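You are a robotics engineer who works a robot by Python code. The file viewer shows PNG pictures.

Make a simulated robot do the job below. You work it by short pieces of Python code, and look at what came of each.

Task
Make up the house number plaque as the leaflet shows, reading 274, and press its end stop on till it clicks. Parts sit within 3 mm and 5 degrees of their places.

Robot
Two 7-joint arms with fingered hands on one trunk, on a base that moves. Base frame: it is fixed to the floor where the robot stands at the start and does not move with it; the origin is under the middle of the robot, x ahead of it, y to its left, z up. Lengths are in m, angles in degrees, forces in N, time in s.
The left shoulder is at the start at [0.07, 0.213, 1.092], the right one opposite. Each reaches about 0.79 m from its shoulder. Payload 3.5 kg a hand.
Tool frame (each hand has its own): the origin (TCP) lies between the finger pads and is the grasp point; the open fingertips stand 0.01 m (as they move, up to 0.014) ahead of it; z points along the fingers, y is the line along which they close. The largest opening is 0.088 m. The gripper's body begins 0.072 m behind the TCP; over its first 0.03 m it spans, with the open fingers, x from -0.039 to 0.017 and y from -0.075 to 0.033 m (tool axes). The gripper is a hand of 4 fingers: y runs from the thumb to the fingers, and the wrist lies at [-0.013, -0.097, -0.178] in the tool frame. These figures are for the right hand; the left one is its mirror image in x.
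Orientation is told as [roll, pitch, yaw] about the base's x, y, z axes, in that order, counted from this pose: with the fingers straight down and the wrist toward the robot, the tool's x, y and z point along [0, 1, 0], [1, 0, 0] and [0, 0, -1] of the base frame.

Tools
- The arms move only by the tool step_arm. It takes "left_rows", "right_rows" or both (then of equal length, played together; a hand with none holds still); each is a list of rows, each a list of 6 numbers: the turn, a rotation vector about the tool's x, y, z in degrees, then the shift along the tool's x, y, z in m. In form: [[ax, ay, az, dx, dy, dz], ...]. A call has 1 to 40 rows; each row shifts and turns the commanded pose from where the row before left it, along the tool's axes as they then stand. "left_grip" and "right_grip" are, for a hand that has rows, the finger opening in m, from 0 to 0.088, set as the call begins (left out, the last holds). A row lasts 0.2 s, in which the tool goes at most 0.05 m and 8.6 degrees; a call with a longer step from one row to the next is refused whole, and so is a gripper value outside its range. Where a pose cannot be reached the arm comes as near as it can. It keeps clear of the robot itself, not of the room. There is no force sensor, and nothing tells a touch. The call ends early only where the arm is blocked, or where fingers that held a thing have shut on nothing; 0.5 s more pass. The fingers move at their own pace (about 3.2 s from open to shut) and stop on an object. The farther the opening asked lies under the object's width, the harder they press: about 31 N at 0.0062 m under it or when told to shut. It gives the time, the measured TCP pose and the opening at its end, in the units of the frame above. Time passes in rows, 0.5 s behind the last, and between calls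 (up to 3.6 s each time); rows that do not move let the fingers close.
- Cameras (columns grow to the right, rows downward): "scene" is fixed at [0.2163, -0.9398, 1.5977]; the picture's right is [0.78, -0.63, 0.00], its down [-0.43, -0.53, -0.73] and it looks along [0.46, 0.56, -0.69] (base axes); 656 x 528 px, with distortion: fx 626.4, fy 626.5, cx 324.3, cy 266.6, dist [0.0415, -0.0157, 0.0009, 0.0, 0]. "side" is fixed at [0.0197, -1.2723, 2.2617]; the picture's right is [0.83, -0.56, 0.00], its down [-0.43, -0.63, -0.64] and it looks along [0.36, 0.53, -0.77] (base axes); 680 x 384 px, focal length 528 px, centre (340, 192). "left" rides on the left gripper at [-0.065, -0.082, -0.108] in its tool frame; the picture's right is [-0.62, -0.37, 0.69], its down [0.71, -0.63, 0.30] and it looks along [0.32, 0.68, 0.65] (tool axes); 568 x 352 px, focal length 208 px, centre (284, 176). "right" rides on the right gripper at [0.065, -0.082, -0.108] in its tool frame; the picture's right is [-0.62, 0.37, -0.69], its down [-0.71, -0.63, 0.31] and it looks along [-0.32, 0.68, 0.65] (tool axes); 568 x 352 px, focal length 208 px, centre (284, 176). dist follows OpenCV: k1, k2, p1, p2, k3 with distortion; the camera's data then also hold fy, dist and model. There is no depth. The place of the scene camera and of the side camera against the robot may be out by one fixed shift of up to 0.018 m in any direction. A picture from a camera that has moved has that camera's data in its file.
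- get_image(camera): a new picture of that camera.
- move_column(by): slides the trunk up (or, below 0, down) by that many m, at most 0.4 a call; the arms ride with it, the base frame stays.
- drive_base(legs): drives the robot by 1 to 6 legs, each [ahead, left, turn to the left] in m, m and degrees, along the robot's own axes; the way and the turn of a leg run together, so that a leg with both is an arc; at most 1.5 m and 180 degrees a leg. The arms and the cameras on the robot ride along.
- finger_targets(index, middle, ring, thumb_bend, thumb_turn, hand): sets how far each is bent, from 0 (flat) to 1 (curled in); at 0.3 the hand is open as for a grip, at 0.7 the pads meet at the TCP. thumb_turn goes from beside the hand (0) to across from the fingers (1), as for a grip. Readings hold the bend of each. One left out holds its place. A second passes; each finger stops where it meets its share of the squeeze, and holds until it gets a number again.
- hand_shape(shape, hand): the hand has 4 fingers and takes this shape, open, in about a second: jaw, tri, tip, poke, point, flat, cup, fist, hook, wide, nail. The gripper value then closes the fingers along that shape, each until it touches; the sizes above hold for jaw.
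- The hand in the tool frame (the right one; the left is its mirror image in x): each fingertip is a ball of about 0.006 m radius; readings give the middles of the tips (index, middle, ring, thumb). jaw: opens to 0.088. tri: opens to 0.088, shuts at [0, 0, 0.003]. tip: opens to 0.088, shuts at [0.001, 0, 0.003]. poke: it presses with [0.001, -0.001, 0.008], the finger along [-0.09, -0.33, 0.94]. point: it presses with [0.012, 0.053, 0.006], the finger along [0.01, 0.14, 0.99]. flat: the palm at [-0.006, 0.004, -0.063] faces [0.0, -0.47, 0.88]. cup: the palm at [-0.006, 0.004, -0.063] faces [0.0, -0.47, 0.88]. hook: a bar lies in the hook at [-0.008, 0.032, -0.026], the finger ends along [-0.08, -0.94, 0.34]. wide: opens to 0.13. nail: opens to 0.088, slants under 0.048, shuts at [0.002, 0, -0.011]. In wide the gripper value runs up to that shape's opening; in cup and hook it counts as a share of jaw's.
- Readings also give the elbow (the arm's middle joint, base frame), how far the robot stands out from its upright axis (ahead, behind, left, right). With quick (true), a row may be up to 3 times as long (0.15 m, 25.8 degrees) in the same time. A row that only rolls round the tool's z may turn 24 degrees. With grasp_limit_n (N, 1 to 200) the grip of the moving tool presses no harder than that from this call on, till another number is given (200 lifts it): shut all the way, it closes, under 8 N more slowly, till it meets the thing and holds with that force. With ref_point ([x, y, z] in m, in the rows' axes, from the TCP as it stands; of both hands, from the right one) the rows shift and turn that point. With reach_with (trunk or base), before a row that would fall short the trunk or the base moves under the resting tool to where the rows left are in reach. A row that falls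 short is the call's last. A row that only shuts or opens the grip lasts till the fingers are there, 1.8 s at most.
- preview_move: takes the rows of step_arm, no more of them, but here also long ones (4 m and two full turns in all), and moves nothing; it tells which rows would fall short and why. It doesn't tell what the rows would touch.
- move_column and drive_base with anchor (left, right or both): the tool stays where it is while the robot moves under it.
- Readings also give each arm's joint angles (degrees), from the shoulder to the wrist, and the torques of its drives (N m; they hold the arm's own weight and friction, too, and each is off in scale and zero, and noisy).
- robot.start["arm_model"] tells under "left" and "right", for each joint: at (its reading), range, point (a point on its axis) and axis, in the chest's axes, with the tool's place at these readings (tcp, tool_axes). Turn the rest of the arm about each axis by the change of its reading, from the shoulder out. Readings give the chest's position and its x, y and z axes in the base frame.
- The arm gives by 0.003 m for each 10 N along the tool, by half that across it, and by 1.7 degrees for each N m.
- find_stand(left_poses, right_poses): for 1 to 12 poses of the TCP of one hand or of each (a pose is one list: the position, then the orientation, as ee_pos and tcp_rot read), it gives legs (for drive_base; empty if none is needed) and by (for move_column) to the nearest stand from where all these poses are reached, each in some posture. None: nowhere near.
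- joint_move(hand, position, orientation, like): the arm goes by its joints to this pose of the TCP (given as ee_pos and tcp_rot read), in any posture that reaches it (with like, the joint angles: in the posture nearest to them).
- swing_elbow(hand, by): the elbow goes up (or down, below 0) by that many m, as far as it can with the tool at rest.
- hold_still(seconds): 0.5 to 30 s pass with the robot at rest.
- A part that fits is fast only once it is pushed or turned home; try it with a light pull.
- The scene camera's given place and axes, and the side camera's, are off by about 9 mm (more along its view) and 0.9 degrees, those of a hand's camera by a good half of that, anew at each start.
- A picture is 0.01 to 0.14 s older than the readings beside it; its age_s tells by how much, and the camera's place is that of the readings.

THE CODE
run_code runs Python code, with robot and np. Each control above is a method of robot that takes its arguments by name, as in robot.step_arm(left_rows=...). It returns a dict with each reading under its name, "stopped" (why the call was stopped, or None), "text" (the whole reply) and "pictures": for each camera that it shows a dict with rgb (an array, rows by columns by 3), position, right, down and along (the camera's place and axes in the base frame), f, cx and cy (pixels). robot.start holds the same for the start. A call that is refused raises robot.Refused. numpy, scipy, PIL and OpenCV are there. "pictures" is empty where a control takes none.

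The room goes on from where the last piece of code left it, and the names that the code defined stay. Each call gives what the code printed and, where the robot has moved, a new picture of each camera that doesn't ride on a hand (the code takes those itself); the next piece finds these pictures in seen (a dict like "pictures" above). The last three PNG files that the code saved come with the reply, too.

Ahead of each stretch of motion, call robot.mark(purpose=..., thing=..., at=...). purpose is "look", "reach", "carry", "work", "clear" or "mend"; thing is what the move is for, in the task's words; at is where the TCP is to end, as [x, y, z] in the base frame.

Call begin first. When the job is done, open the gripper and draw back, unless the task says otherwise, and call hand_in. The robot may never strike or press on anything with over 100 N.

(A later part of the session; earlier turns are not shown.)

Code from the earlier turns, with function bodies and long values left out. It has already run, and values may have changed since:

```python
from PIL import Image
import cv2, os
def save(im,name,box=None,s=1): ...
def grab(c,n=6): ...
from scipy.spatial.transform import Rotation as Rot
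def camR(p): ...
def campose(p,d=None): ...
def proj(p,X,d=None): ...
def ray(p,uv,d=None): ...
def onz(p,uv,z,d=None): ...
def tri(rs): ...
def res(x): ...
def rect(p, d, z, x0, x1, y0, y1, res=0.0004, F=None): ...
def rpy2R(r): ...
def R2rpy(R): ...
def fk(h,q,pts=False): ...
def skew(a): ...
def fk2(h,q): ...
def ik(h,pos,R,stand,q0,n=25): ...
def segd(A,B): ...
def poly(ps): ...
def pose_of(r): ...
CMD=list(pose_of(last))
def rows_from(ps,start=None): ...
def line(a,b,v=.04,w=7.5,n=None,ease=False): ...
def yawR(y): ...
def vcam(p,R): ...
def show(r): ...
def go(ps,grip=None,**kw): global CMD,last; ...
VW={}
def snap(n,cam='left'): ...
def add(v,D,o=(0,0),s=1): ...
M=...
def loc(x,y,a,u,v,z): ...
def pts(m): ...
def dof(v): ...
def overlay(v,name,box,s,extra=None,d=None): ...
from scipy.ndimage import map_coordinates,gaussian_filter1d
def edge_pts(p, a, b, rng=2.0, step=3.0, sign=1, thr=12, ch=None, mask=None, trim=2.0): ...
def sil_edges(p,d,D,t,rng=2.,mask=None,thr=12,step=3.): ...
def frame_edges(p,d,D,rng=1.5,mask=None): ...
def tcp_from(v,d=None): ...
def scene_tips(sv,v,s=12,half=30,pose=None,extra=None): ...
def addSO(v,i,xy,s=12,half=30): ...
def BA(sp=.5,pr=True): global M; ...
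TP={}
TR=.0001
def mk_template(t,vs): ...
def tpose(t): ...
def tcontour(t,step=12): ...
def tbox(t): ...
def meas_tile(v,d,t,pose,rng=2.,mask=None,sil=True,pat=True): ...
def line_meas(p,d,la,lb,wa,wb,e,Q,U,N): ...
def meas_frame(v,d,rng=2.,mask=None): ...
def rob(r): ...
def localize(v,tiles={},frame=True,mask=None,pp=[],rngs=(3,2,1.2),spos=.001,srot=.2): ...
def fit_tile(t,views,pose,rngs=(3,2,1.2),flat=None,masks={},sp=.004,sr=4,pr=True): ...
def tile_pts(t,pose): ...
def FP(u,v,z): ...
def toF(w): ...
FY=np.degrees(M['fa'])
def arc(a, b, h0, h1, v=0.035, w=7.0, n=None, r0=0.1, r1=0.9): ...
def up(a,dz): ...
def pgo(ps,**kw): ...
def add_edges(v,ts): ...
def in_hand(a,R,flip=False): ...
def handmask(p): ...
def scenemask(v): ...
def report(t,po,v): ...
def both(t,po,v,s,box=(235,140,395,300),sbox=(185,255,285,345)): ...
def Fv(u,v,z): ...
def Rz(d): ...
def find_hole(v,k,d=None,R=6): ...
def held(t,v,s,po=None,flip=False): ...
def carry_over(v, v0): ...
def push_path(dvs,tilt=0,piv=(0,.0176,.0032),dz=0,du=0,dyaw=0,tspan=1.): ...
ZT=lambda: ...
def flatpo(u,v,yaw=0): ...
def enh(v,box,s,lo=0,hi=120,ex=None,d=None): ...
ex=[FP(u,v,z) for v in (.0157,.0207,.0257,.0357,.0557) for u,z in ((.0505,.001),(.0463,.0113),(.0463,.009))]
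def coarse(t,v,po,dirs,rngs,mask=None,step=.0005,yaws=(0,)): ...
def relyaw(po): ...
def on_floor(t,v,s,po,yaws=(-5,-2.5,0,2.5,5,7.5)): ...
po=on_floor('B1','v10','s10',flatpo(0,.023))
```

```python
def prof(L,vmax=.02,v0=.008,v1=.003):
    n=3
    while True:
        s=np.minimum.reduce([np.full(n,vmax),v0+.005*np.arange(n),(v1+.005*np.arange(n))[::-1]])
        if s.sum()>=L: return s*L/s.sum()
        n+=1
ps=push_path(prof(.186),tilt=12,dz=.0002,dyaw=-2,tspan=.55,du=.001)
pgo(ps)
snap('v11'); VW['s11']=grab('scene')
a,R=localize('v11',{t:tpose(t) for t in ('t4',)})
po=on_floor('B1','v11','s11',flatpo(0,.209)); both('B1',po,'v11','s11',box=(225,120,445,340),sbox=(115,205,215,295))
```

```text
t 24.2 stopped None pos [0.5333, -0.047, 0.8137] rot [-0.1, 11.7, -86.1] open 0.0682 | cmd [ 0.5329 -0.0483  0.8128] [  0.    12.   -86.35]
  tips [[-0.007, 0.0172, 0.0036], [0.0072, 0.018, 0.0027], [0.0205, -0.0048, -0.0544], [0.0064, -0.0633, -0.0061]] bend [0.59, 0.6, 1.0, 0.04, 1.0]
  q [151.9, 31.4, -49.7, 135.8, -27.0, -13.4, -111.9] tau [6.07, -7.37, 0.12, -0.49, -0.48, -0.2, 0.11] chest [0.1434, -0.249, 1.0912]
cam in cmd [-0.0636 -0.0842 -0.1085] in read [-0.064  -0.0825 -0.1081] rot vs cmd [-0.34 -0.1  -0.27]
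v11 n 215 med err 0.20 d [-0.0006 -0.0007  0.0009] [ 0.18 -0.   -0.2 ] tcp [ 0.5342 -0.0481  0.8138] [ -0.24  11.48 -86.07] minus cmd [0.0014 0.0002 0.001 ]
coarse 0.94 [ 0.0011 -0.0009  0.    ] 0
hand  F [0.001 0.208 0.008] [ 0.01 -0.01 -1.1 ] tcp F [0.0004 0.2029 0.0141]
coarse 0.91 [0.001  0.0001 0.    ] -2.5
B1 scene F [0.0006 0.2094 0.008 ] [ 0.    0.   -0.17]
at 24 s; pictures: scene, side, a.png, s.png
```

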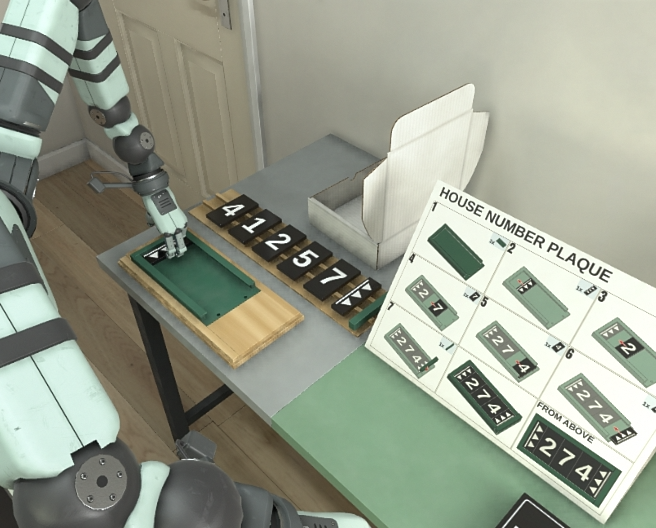

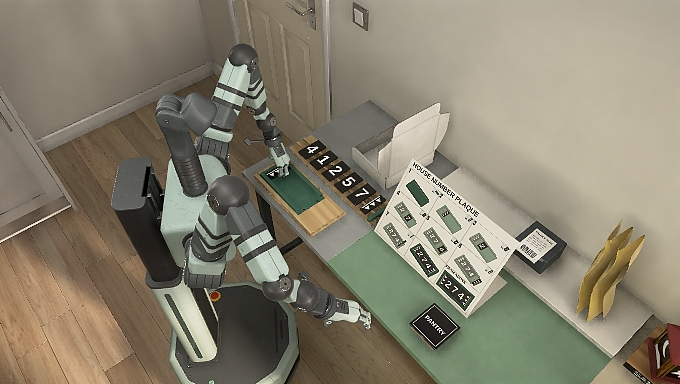

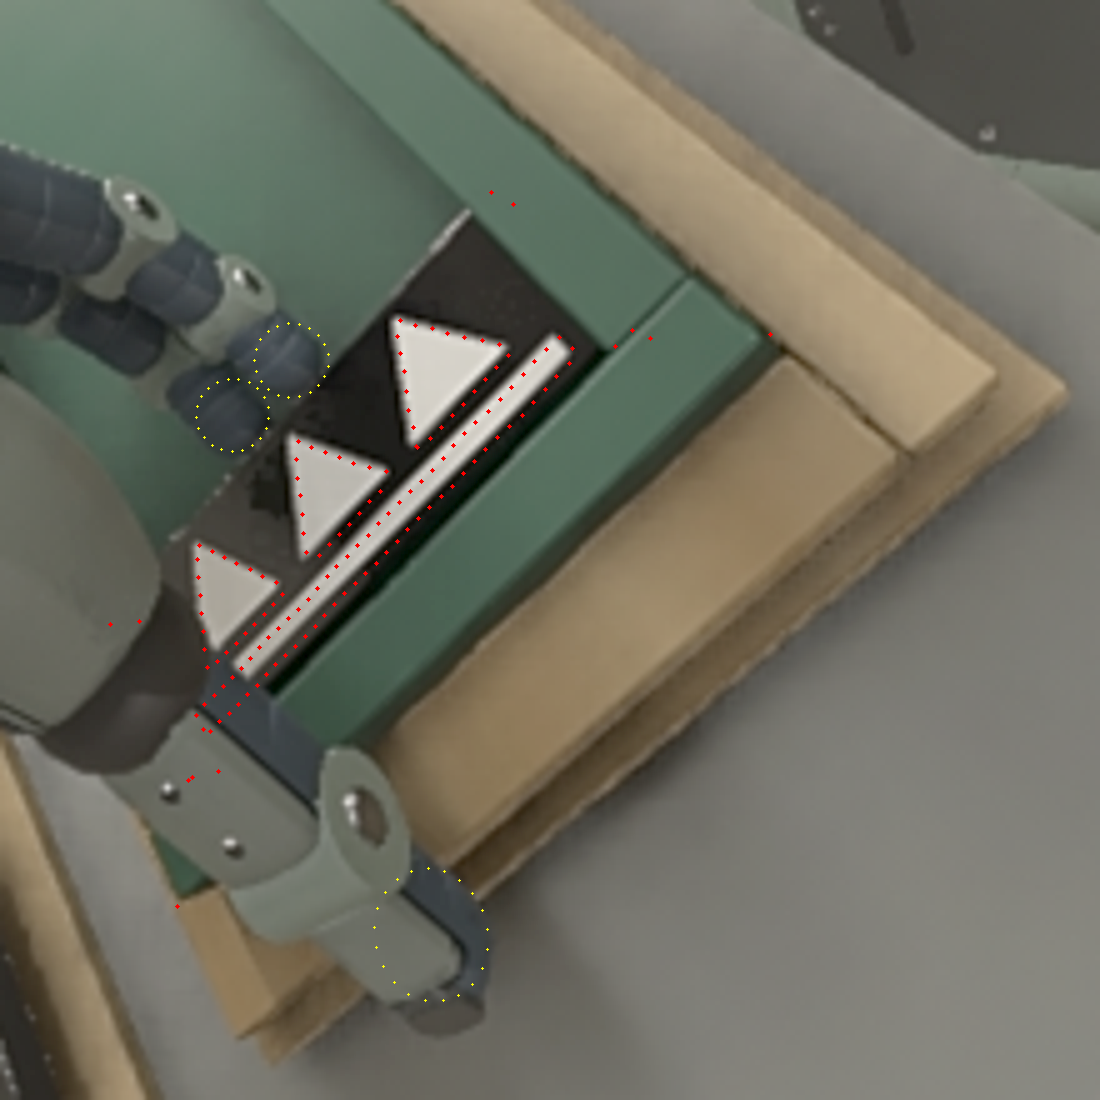

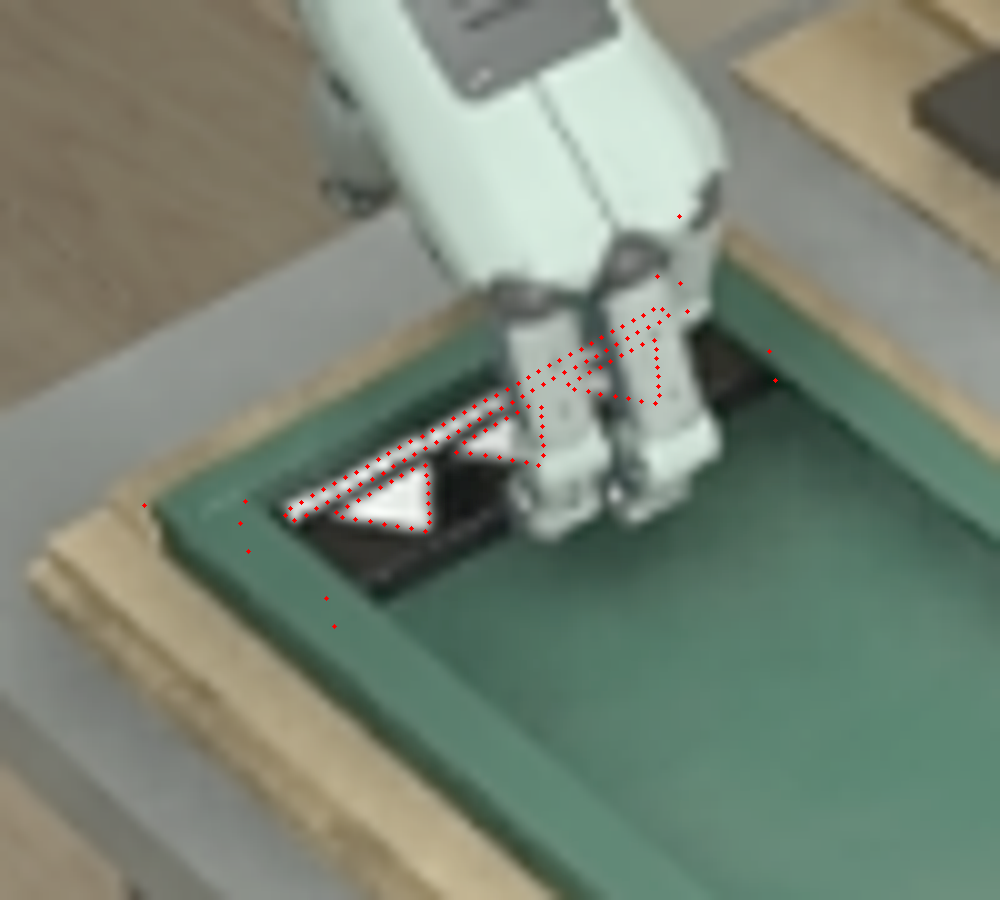

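```python
OFFR=np.array([.001,.0018,.0005]); OFFF=np.array([.0018,.0009,.001])
def to_tile(t,name,grip,off=OFFR):
    G=(np.array([M[t+'x'],M[t+'y'],M['zt']+.002])-off,yawR(np.degrees(M[t+'a'])-90))
    robot.mark(purpose='reach',thing=name,at=[float(x) for x in G[0]+off])
    l=[(CMD[0]+Fv(0,-.002,.008),CMD[1])]
    return pgo(l+arc(l[-1],up(G,.02),.05,.04,v=.04)+[up(G,.01),up(G,.004),G],grip=grip)
to_tile('t2','tile 2',.059)
snap('v12'); VW['s12']=grab('scene')
a,R=localize('v12',{t:tpose(t) for t in ('t2','t5','t7')},frame=False)
print('tile in tool',R.T@(tpose('t2')[0]-a))
overlay('v12','a.png',(220,80,420,300),5,tile_pts('t2',tpose('t2')))
POS={}; POS['B1']=on_floor('B1',None,'s12',flatpo(0,.209))
```

```text
t 26.8 stopped None pos [0.7154, -0.1582, 0.8036] rot [0.0, -0.2, -84.4] open 0.0596 | cmd [ 0.7141 -0.1603  0.804 ] [  0.     0.   -84.45]
  tips [[-0.0078, 0.0347, 0.0042], [0.0073, 0.0361, 0.0026], [0.0213, -0.0054, -0.0472], [0.0002, -0.036, 0.0036]] bend [0.43, 0.43, 0.95, 0.43, 0.99]
  q [129.8, 36.4, -16.5, 96.2, -31.9, -25.5, -81.9] tau [12.21, -5.02, 1.49, -2.6, -0.9, 0.06, 0.03] chest [0.1426, -0.2494, 1.0912]
cam in cmd [-0.0643 -0.0847 -0.1084] in read [-0.0657 -0.0824 -0.1091] rot vs cmd [-0.14 -0.06 -0.04]
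v12 n 437 med err 0.20 d [-0.0015 -0.0014  0.    ] [-0.27  0.27 -0.17] tcp [ 0.7145 -0.1583  0.8053] [ -0.25   0.17 -84.19] minus cmd [0.0004 0.0019 0.0012]
tile in tool [0.0006 0.0002 0.0027]
coarse 0.94 [0.001  0.0001 0.    ] 0
B1 scene F [0.0009 0.209  0.008 ] [ 0.01 -0.   -0.8 ]
at 27 s; pictures: scene, side, a.png
```

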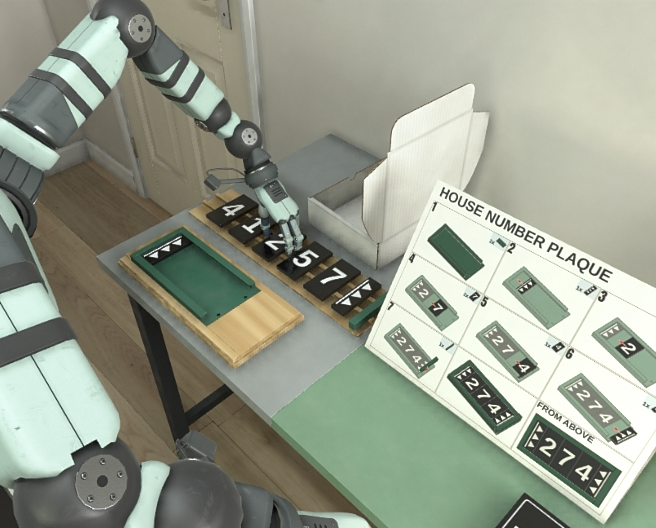

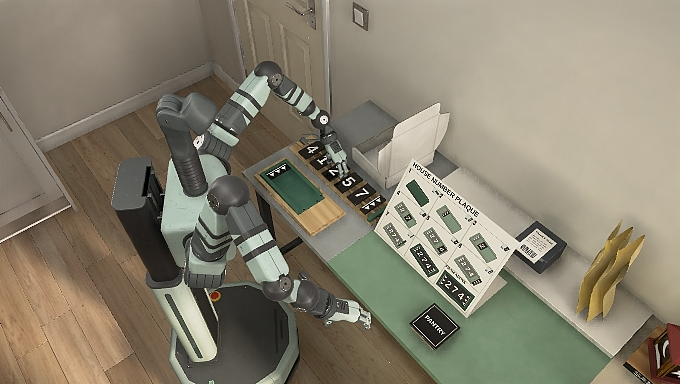

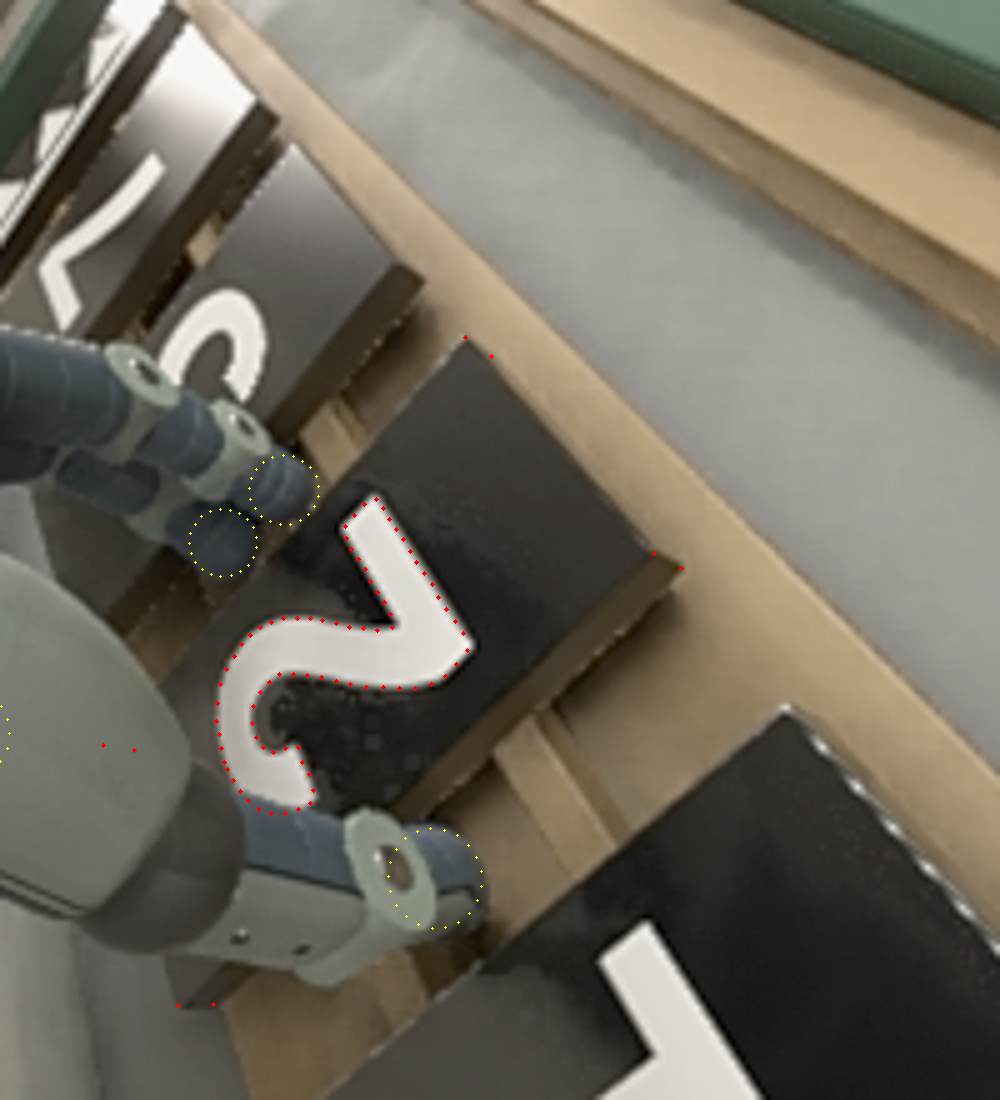

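```python
def grip_carry(name,corr,vc,yaw=0):
    tgt=(CMD[0]+corr,CMD[1]); r=go([tgt]*3,grip=0,grasp_limit_n=8)
    assert r['left_opening']>.02
    H=(FP(.0007,vc,.0155)-OFFF,yawR(FY-90+yaw))
    robot.mark(purpose='carry',thing=name,at=[float(x) for x in FP(.0007,vc,.01)])
    l=[up(CMD,.005),up(CMD,.014)]
    return pgo(l+arc(l[-1],H,.04,.06,v=.035))
grip_carry('tile 2',np.array([.0005,0,-.0008]),-.016)
snap('v13'); VW['s13']=grab('scene')
a,R=localize('v13',{t:tpose(t) for t in ('t5',)})
po=held('t2','v13','s13'); both('t2',po,'v13','s13',box=(225,130,425,330))
```

```text
t 29.1 stopped None pos [0.7162, -0.1585, 0.8028] rot [0.0, -0.2, -84.4] open 0.0441 | cmd [ 0.7146 -0.1603  0.8032] [  0.     0.   -84.45]
  tips [[-0.0083, 0.0281, 0.0033], [0.0067, 0.0277, 0.0024], [0.0209, -0.0051, -0.0539], [0.0006, -0.0299, 0.0021]] bend [0.5, 0.5, 1.0, 0.5, 1.0]
  q [129.5, 36.5, -16.3, 95.9, -31.9, -25.5, -81.9] tau [12.36, -5.55, 1.63, -2.61, -0.92, 0.03, 0.04] chest [0.1426, -0.2493, 1.0912]
t 31.8 stopped None pos [0.553, -0.2665, 0.8155] rot [0.0, -0.1, -84.4] open 0.0439 | cmd [ 0.5539 -0.2669  0.8142] [  0.     0.   -84.45]
  tips [[-0.0083, 0.0281, 0.0033], [0.0067, 0.0277, 0.0024], [0.0205, -0.0035, -0.0542], [0.0006, -0.0299, 0.0021]] bend [0.5, 0.5, 1.0, 0.5, 1.0]
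  q [136.7, 20.8, -8.6, 133.7, -27.6, 7.3, -80.6] tau [10.71, -1.82, 1.6, -0.44, -1.12, 0.06, 0.06] chest [0.1424, -0.2497, 1.0912]
cam in cmd [-0.0642 -0.0827 -0.1101] in read [-0.0633 -0.0821 -0.1089] rot vs cmd [-0.01  0.05 -0.08]
v13 n 190 med err 0.20 d [-0.0006  0.0002  0.0012] [ 0.15  0.22 -0.09] tcp [ 0.5551 -0.267   0.8155] [ -0.21   0.03 -84.49] minus cmd [ 0.0012 -0.0001  0.0013]
t2 n {'v13': 188} med err 0.23 sd [0.0002 0.0003 0.0003] [0.45 0.37 0.32] pos [ 0.5554 -0.2678  0.8124] rpy [-0.11 -0.01  6.3 ]
in tool [0.0002 0.0008 0.0031] F [ 0.0003 -0.0178  0.0128] rel rpy [-0.11 -0.01  0.76] tcp F [ 0.     -0.017   0.0158]
   t2NLb [-0.0496  0.0061  0.0055]
   t2NRb [-0.0489 -0.043   0.0056]
   t2FLb [0.0494 0.0074 0.0056]
   t2FRb [ 0.0501 -0.0417  0.0057]
coarse 0.93 [-0.0024  0.0026  0.0035] 0
t2 n {'v13': 189, 's13': 81} med err 0.18 sd [0.0001 0.0001 0.0002] [0.37 0.25 0.25] pos [ 0.5535 -0.2654  0.8156] rpy [1.24 1.44 5.69]
in tool [-0.0015 -0.0018 -0.0001] F [-0.0015 -0.0152  0.0159] rel rpy [1.24 1.44 0.15] tcp F [ 0.     -0.017   0.0158]
   t2NLb [-0.0512  0.0094  0.0105]
   t2NRb [-0.0511 -0.0397  0.0095]
   t2FLb [0.0478 0.0097 0.008 ]
   t2FRb [ 0.0479 -0.0395  0.007 ]
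at 32 s; pictures: scene, side, a.png, s.png
```

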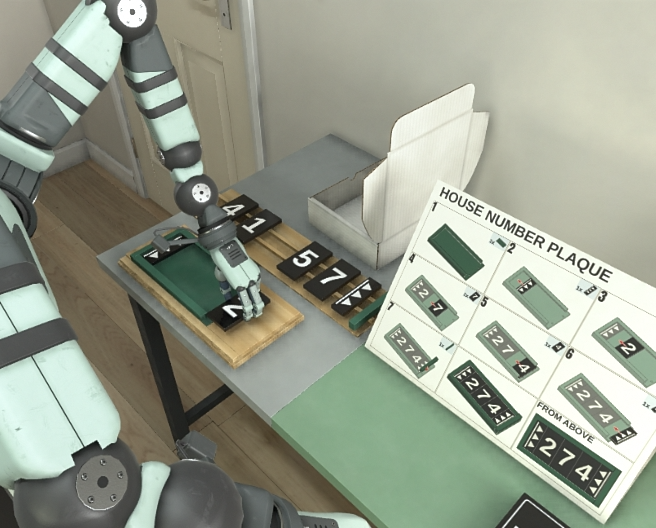

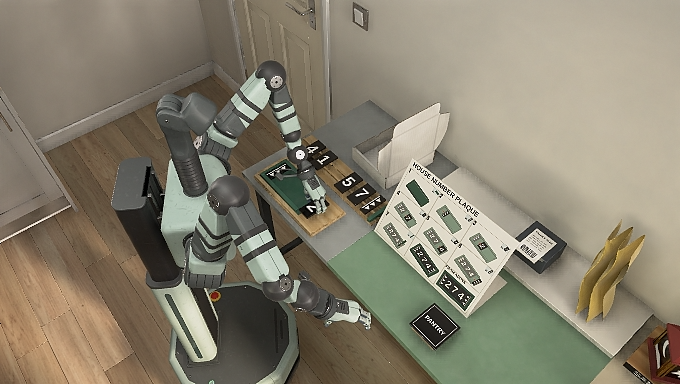

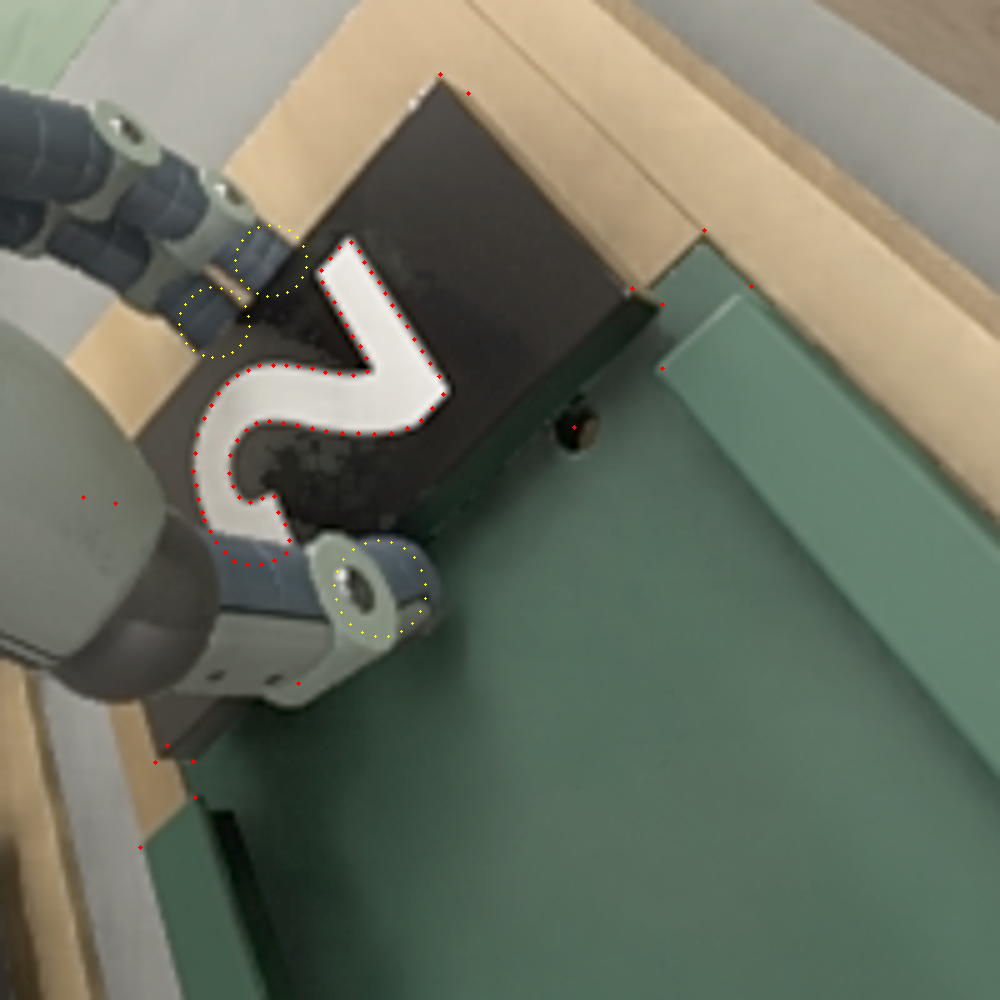

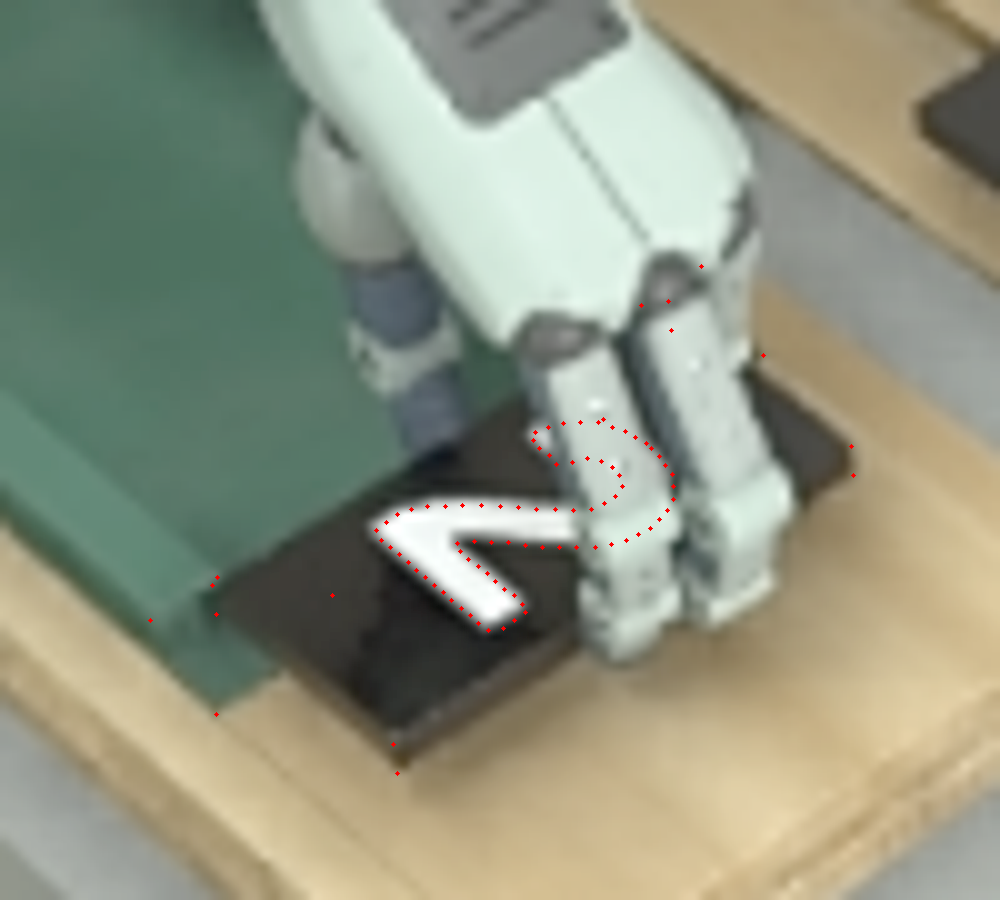

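```python
tgt=(CMD[0]+Fv(.0016,.002,-.0056),Rz(-.3)@CMD[1])
go(line(CMD,tgt,n=2,ease=True))
snap('v14'); VW['s14']=grab('scene')
a,R=localize('v14',{t:tpose(t) for t in ('t5',)})
po=held('t2','v14','s14'); both('t2',po,'v14','s14',box=(225,130,425,330))
```

```text
t 33.2 stopped None pos [0.5561, -0.2627, 0.8096] rot [0.0, -0.1, -84.4] open 0.0439 | cmd [ 0.5553 -0.2647  0.8086] [  0.     0.   -84.75]
  tips [[-0.0083, 0.0281, 0.0033], [0.0067, 0.0277, 0.0024], [0.0205, -0.0035, -0.0542], [0.0006, -0.0299, 0.0021]] bend [0.5, 0.5, 1.0, 0.5, 1.0]
  q [135.4, 21.6, -8.9, 133.0, -28.0, 7.4, -81.8] tau [10.58, -2.22, 1.3, -0.69, -1.11, 0.04, 0.03] chest [0.1422, -0.2498, 1.0912]
cam in cmd [-0.065  -0.0831 -0.1087] in read [-0.0655 -0.0814 -0.1078] rot vs cmd [-0.02  0.03 -0.37]
v14 n 198 med err 0.20 d [-0.0013  0.0004  0.001 ] [ 0.15  0.23 -0.1 ] tcp [ 0.5566 -0.264   0.8091] [ -0.24   0.02 -84.49] minus cmd [0.0013 0.0007 0.0005]
t2 n {'v14': 191} med err 0.21 sd [0.0002 0.0003 0.0003] [0.43 0.37 0.31] pos [ 0.5567 -0.2645  0.8064] rpy [ 0.19 -0.17  6.84]
in tool [0.     0.0005 0.0027] F [ 0.0018 -0.0147  0.0068] rel rpy [ 0.19 -0.17  1.3 ] tcp F [ 0.0018 -0.0142  0.0094]
   t2NLb [-0.0482  0.0088 -0.0005]
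   t2NRb [-0.0471 -0.0403 -0.0007]
   t2FLb [ 0.0508  0.0111 -0.0002]
   t2FRb [ 0.0519 -0.0381 -0.0004]
coarse 0.96 [-0.0024  0.0026  0.0035] 0
t2 n {'v14': 190, 's14': 83} med err 0.11 sd [0.0001 0.0001 0.0002] [0.37 0.24 0.24] pos [ 0.5549 -0.2624  0.8092] rpy [1.39 1.53 5.63]
in tool [-0.0016 -0.0018 -0.0001] F [ 0.0002 -0.0124  0.0095] rel rpy [1.39 1.53 0.09] tcp F [ 0.0018 -0.0142  0.0094]
   t2NLb [-0.0494  0.0123  0.0043]
   t2NRb [-0.0494 -0.0369  0.0031]
   t2FLb [0.0495 0.0124 0.0016]
   t2FRb [ 0.0496 -0.0367  0.0005]
at 33 s; pictures: scene, side, a.png, s.png
```

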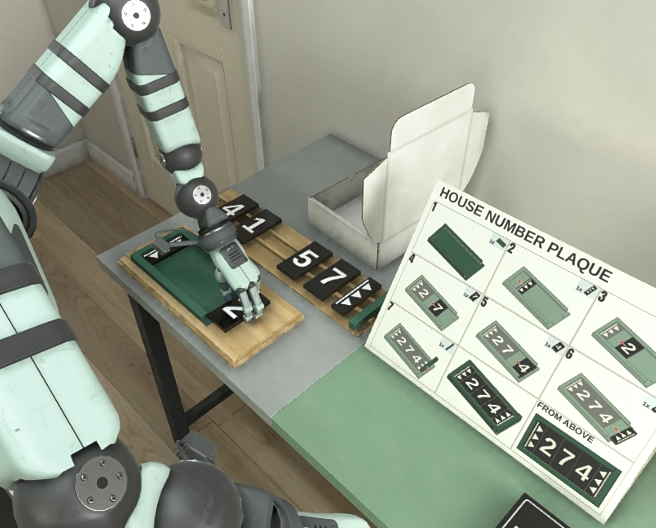

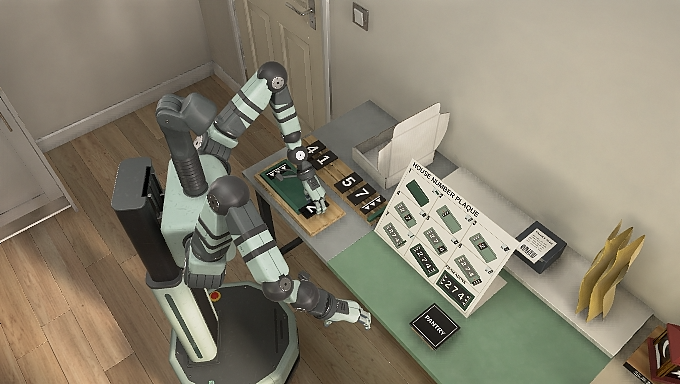

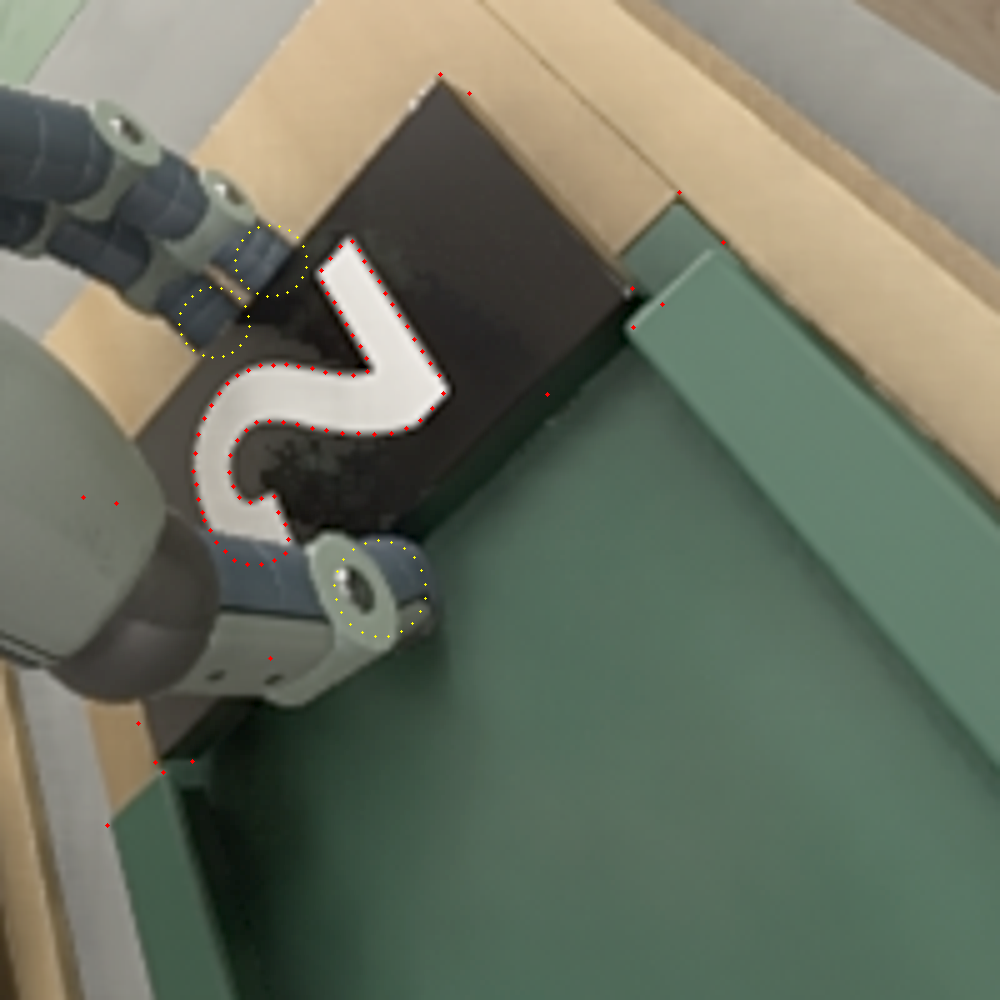

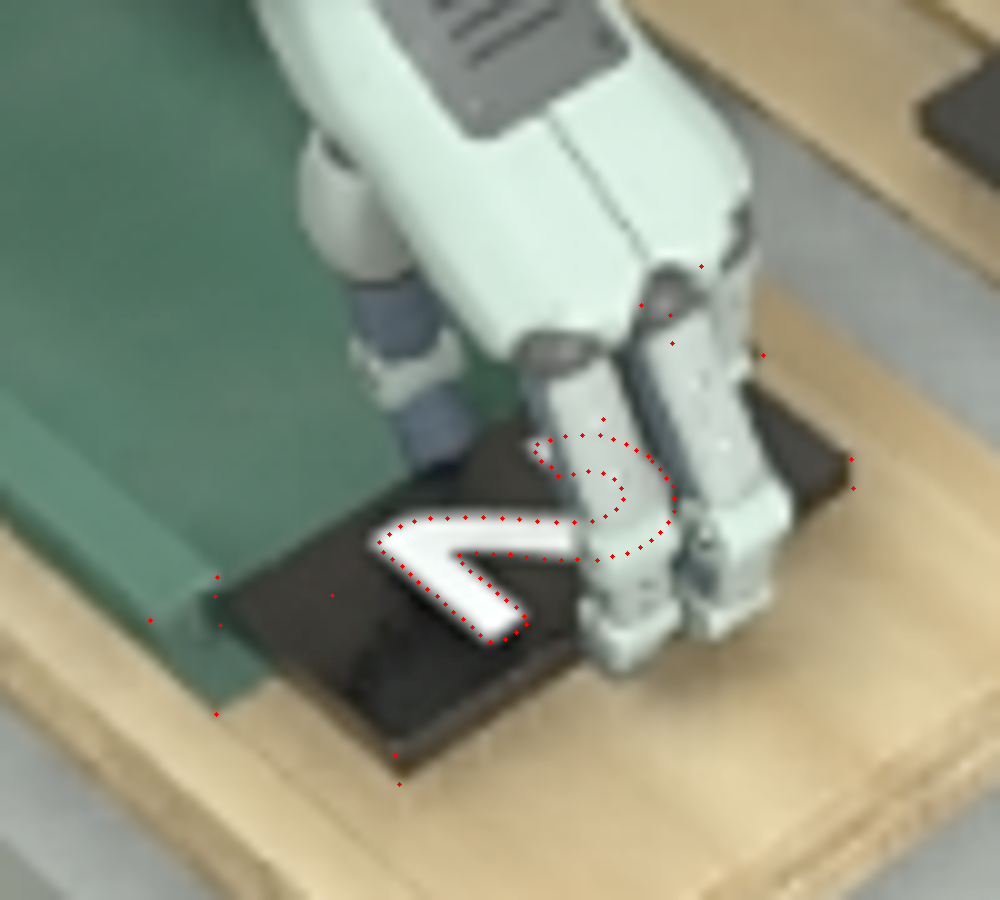

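```python
robot.mark(purpose='work',thing='tile 2',at=[float(x) for x in FP(0,.167,.014)])
r=robot.finger_targets(thumb_bend=0.05,hand='left'); last=r; show(r)
snap('v15'); VW['s15']=grab('scene'); carry_over('v15','v14')
a,R=localize('v15',{t:tpose(t) for t in ('t5',)})
po=on_floor('t2','v15','s15',flatpo(0,-.01)); both('t2',po,'v15','s15',box=(225,130,425,330))
```

```text
t 34.5 stopped None pos [0.5562, -0.2627, 0.81] rot [0.0, -0.1, -84.4] open 0.0718 | cmd [ 0.5553 -0.2647  0.8086] [  0.     0.   -84.75]
  tips [[-0.0083, 0.0281, 0.0033], [0.0067, 0.0277, 0.0024], [0.0205, -0.0035, -0.0542], [0.0039, -0.0574, -0.0013]] bend [0.49, 0.49, 1.0, 0.14, 1.0]
  q [135.4, 21.6, -8.9, 133.0, -28.0, 7.4, -81.7] tau [10.51, -2.71, 1.4, -0.55, -0.9, -0.04, 0.05] chest [0.1421, -0.2498, 1.0912]
cam in cmd [-0.065  -0.0831 -0.109 ] in read [-0.0656 -0.0814 -0.1077] rot vs cmd [-0.03  0.04 -0.38]
v15 n 208 med err 0.22 d [-0.0013  0.0004  0.0011] [ 0.13  0.19 -0.09] tcp [ 0.5568 -0.2641  0.8094] [ -0.19  -0.01 -84.47] minus cmd [0.0015 0.0006 0.0008]
coarse 0.96 [0. 0. 0.] 0
hand  F [ 0.0006 -0.0098  0.0079] [ 0.01 -0.01 -0.78] tcp F [ 0.0019 -0.0143  0.0097]
coarse 0.97 [0.0009 0.0011 0.    ] 0
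t2 scene F [ 0.0008 -0.0096  0.008 ] [ 0.    0.   -0.27]
at 34 s; pictures: scene, side, a.png, s.png
```

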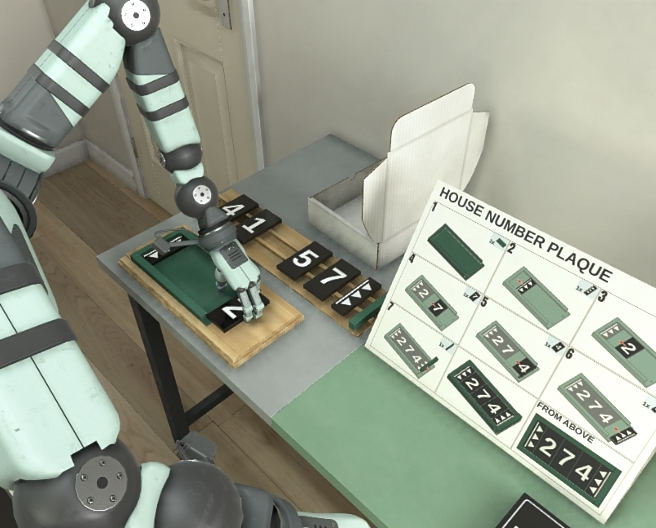

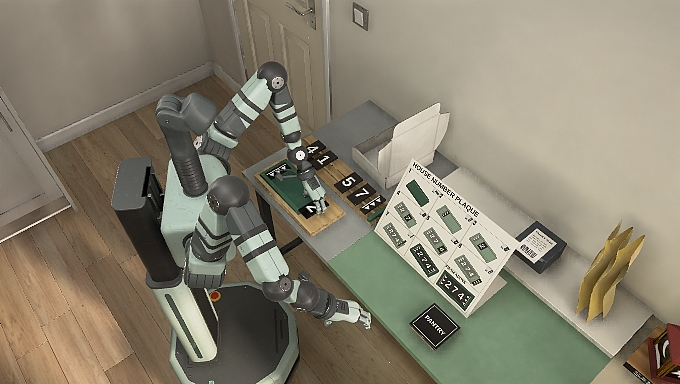

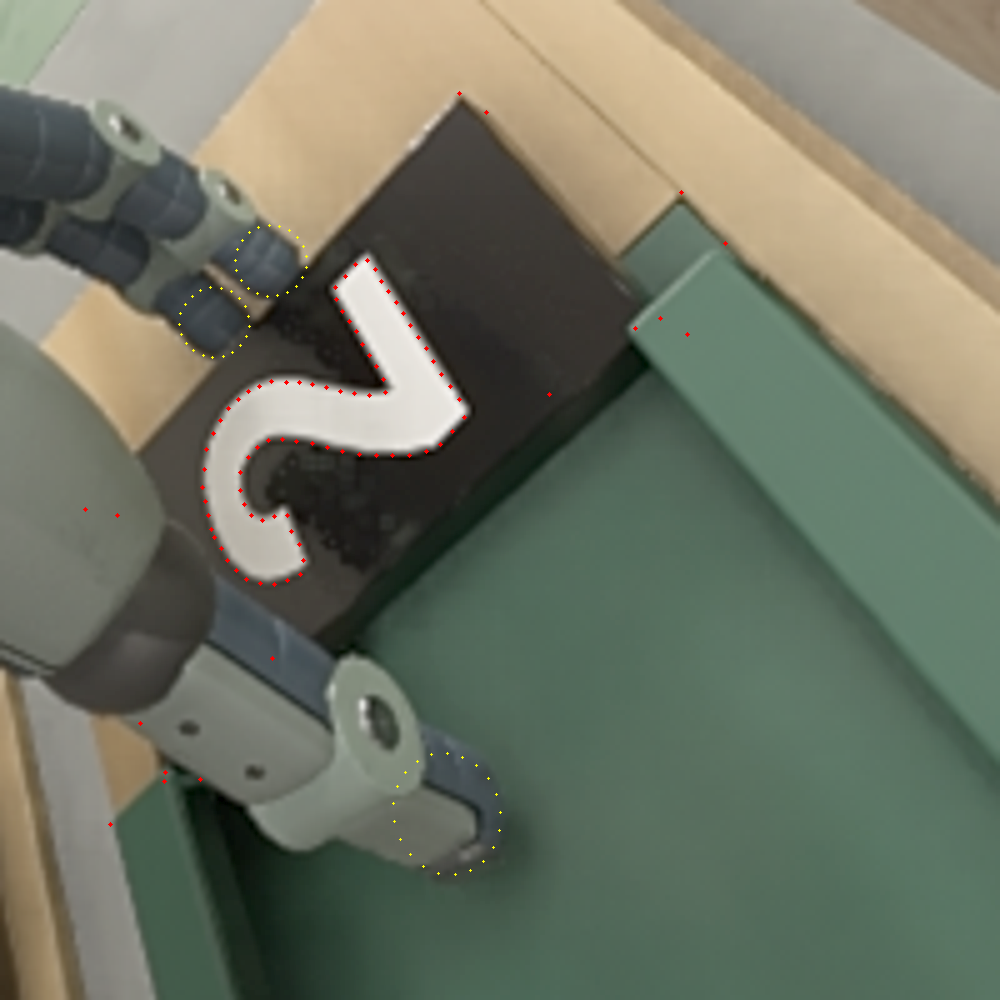

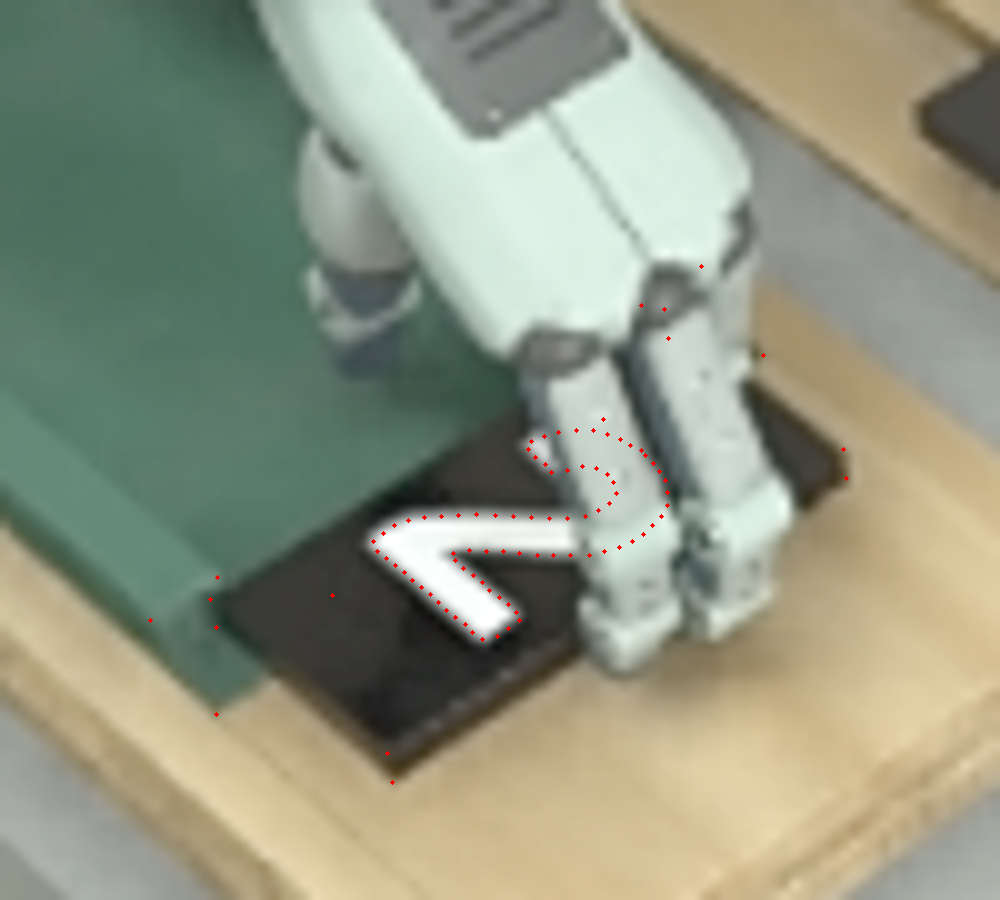

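```python
NV=[15]
def look(tiles=('t5',),frame=True,same=False):
    NV[0]+=1; v,s='v%d'%NV[0],'s%d'%NV[0]; snap(v); VW[s]=grab('scene')
    if same: carry_over(v,'v%d'%(NV[0]-1))
    localize(v,{t:tpose(t) for t in tiles},frame=frame); return v,s
def slide(t,v0,vend,tiles,sbox,tilt=12):
    tp=np.array(last['left_fingertips']); piv=(tp[0]+tp[1])/2
    go(push_path([.002,.003,.004],dz=.0005,piv=piv))
    v,s=look(); po=on_floor(t,v,s,flatpo(.0007,v0+.009)); f=toF(po[0])
    if abs(relyaw(po)[2])<3.2 and f[1]>v0+.0065:
        pgo(push_path(prof(vend-f[1],v1=.002),tilt=tilt,dz=.0002,tspan=.5,piv=piv))
        v,s=look(tiles); po=on_floor(t,v,s,flatpo(.0007,vend))
    else: sbox=(185,255,285,345); print('NOT ENTERED WELL')
    both(t,po,v,s,box=(225,120,445,340),sbox=sbox); return v,s,po
v,s,po=slide('t2',-.0097,.171,('t4',),(120,210,220,300))
on_floor('B1',None,s,flatpo(0,.21))
```

```text
t 35.6 stopped None pos [0.5547, -0.2552, 0.8091] rot [0.0, -0.2, -84.4] open 0.0785 | cmd [ 0.5544 -0.2558  0.8091] [  0.     0.   -84.75]
  tips [[-0.0076, 0.0288, 0.0031], [0.0067, 0.0277, 0.0024], [0.0205, -0.0035, -0.0542], [0.0054, -0.0639, -0.0053]] bend [0.49, 0.5, 1.0, 0.0, 1.0]
  q [136.0, 22.8, -10.5, 133.6, -28.4, 6.8, -83.6] tau [10.93, -2.74, 0.91, -0.26, -0.73, -0.13, 0.12] chest [0.1421, -0.2498, 1.0912]
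cam in cmd [-0.0652 -0.0815 -0.1099] in read [-0.065  -0.0809 -0.1102] rot vs cmd [-0.09  0.03 -0.26]
v16 n 259 med err 0.20 d [-0.0002  0.0018  0.0012] [-0.03  0.27 -0.14] tcp [ 0.5561 -0.2554  0.8094] [ -0.22   0.07 -84.47] minus cmd [0.0016 0.0003 0.0003]
coarse 0.96 [-0.0009 -0.0011  0.    ] 0
hand  F [ 0.0002 -0.0021  0.008 ] [0.01 0.   0.39] tcp F [ 0.0021 -0.0056  0.0097]
coarse 0.97 [0. 0. 0.] 0
t2 scene F [ 0.0006 -0.0016  0.008 ] [0.   0.   1.11]
t 38.5 stopped None pos [0.5384, -0.0832, 0.8148] rot [-0.2, 11.7, -84.7] open 0.0786 | cmd [ 0.5379 -0.0851  0.815 ] [  0.    12.   -84.75]
  tips [[-0.0076, 0.0288, 0.0031], [0.0067, 0.0277, 0.0024], [0.0205, -0.0035, -0.0542], [0.0054, -0.0639, -0.0053]] bend [0.49, 0.5, 1.0, 0.0, 1.0]
  q [150.1, 29.0, -41.5, 137.7, -25.3, -8.6, -104.6] tau [6.67, -5.97, 0.09, -0.3, -0.47, -0.11, 0.08] chest [0.1432, -0.2496, 1.0919]
cam in cmd [-0.0643 -0.083  -0.1083] in read [-0.0653 -0.0807 -0.1091] rot vs cmd [-0.3  -0.18  0.09]
v17 n 117 med err 0.09 d [-0.0008  0.0003  0.0008] [-0.07 -0.07 -0.04] tcp [ 0.5394 -0.0854  0.8155] [ -0.14  11.68 -84.75] minus cmd [ 0.0015 -0.0003  0.0004]
coarse 0.97 [-0.0009 -0.0011  0.    ] 0
hand  F [0.0002 0.17   0.0079] [0.01 0.   0.23] tcp F [0.0019 0.1653 0.0158]
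coarse 0.97 [0. 0. 0.] 0
t2 scene F [0.0001 0.1705 0.008 ] [0.   0.   0.54]
coarse 0.58 [0.0009 0.0011 0.    ] 0
B1 scene F [0.0008 0.2115 0.008 ] [ 0.   -0.    0.45]
at 38 s; pictures: scene, side, a.png, s.png
```

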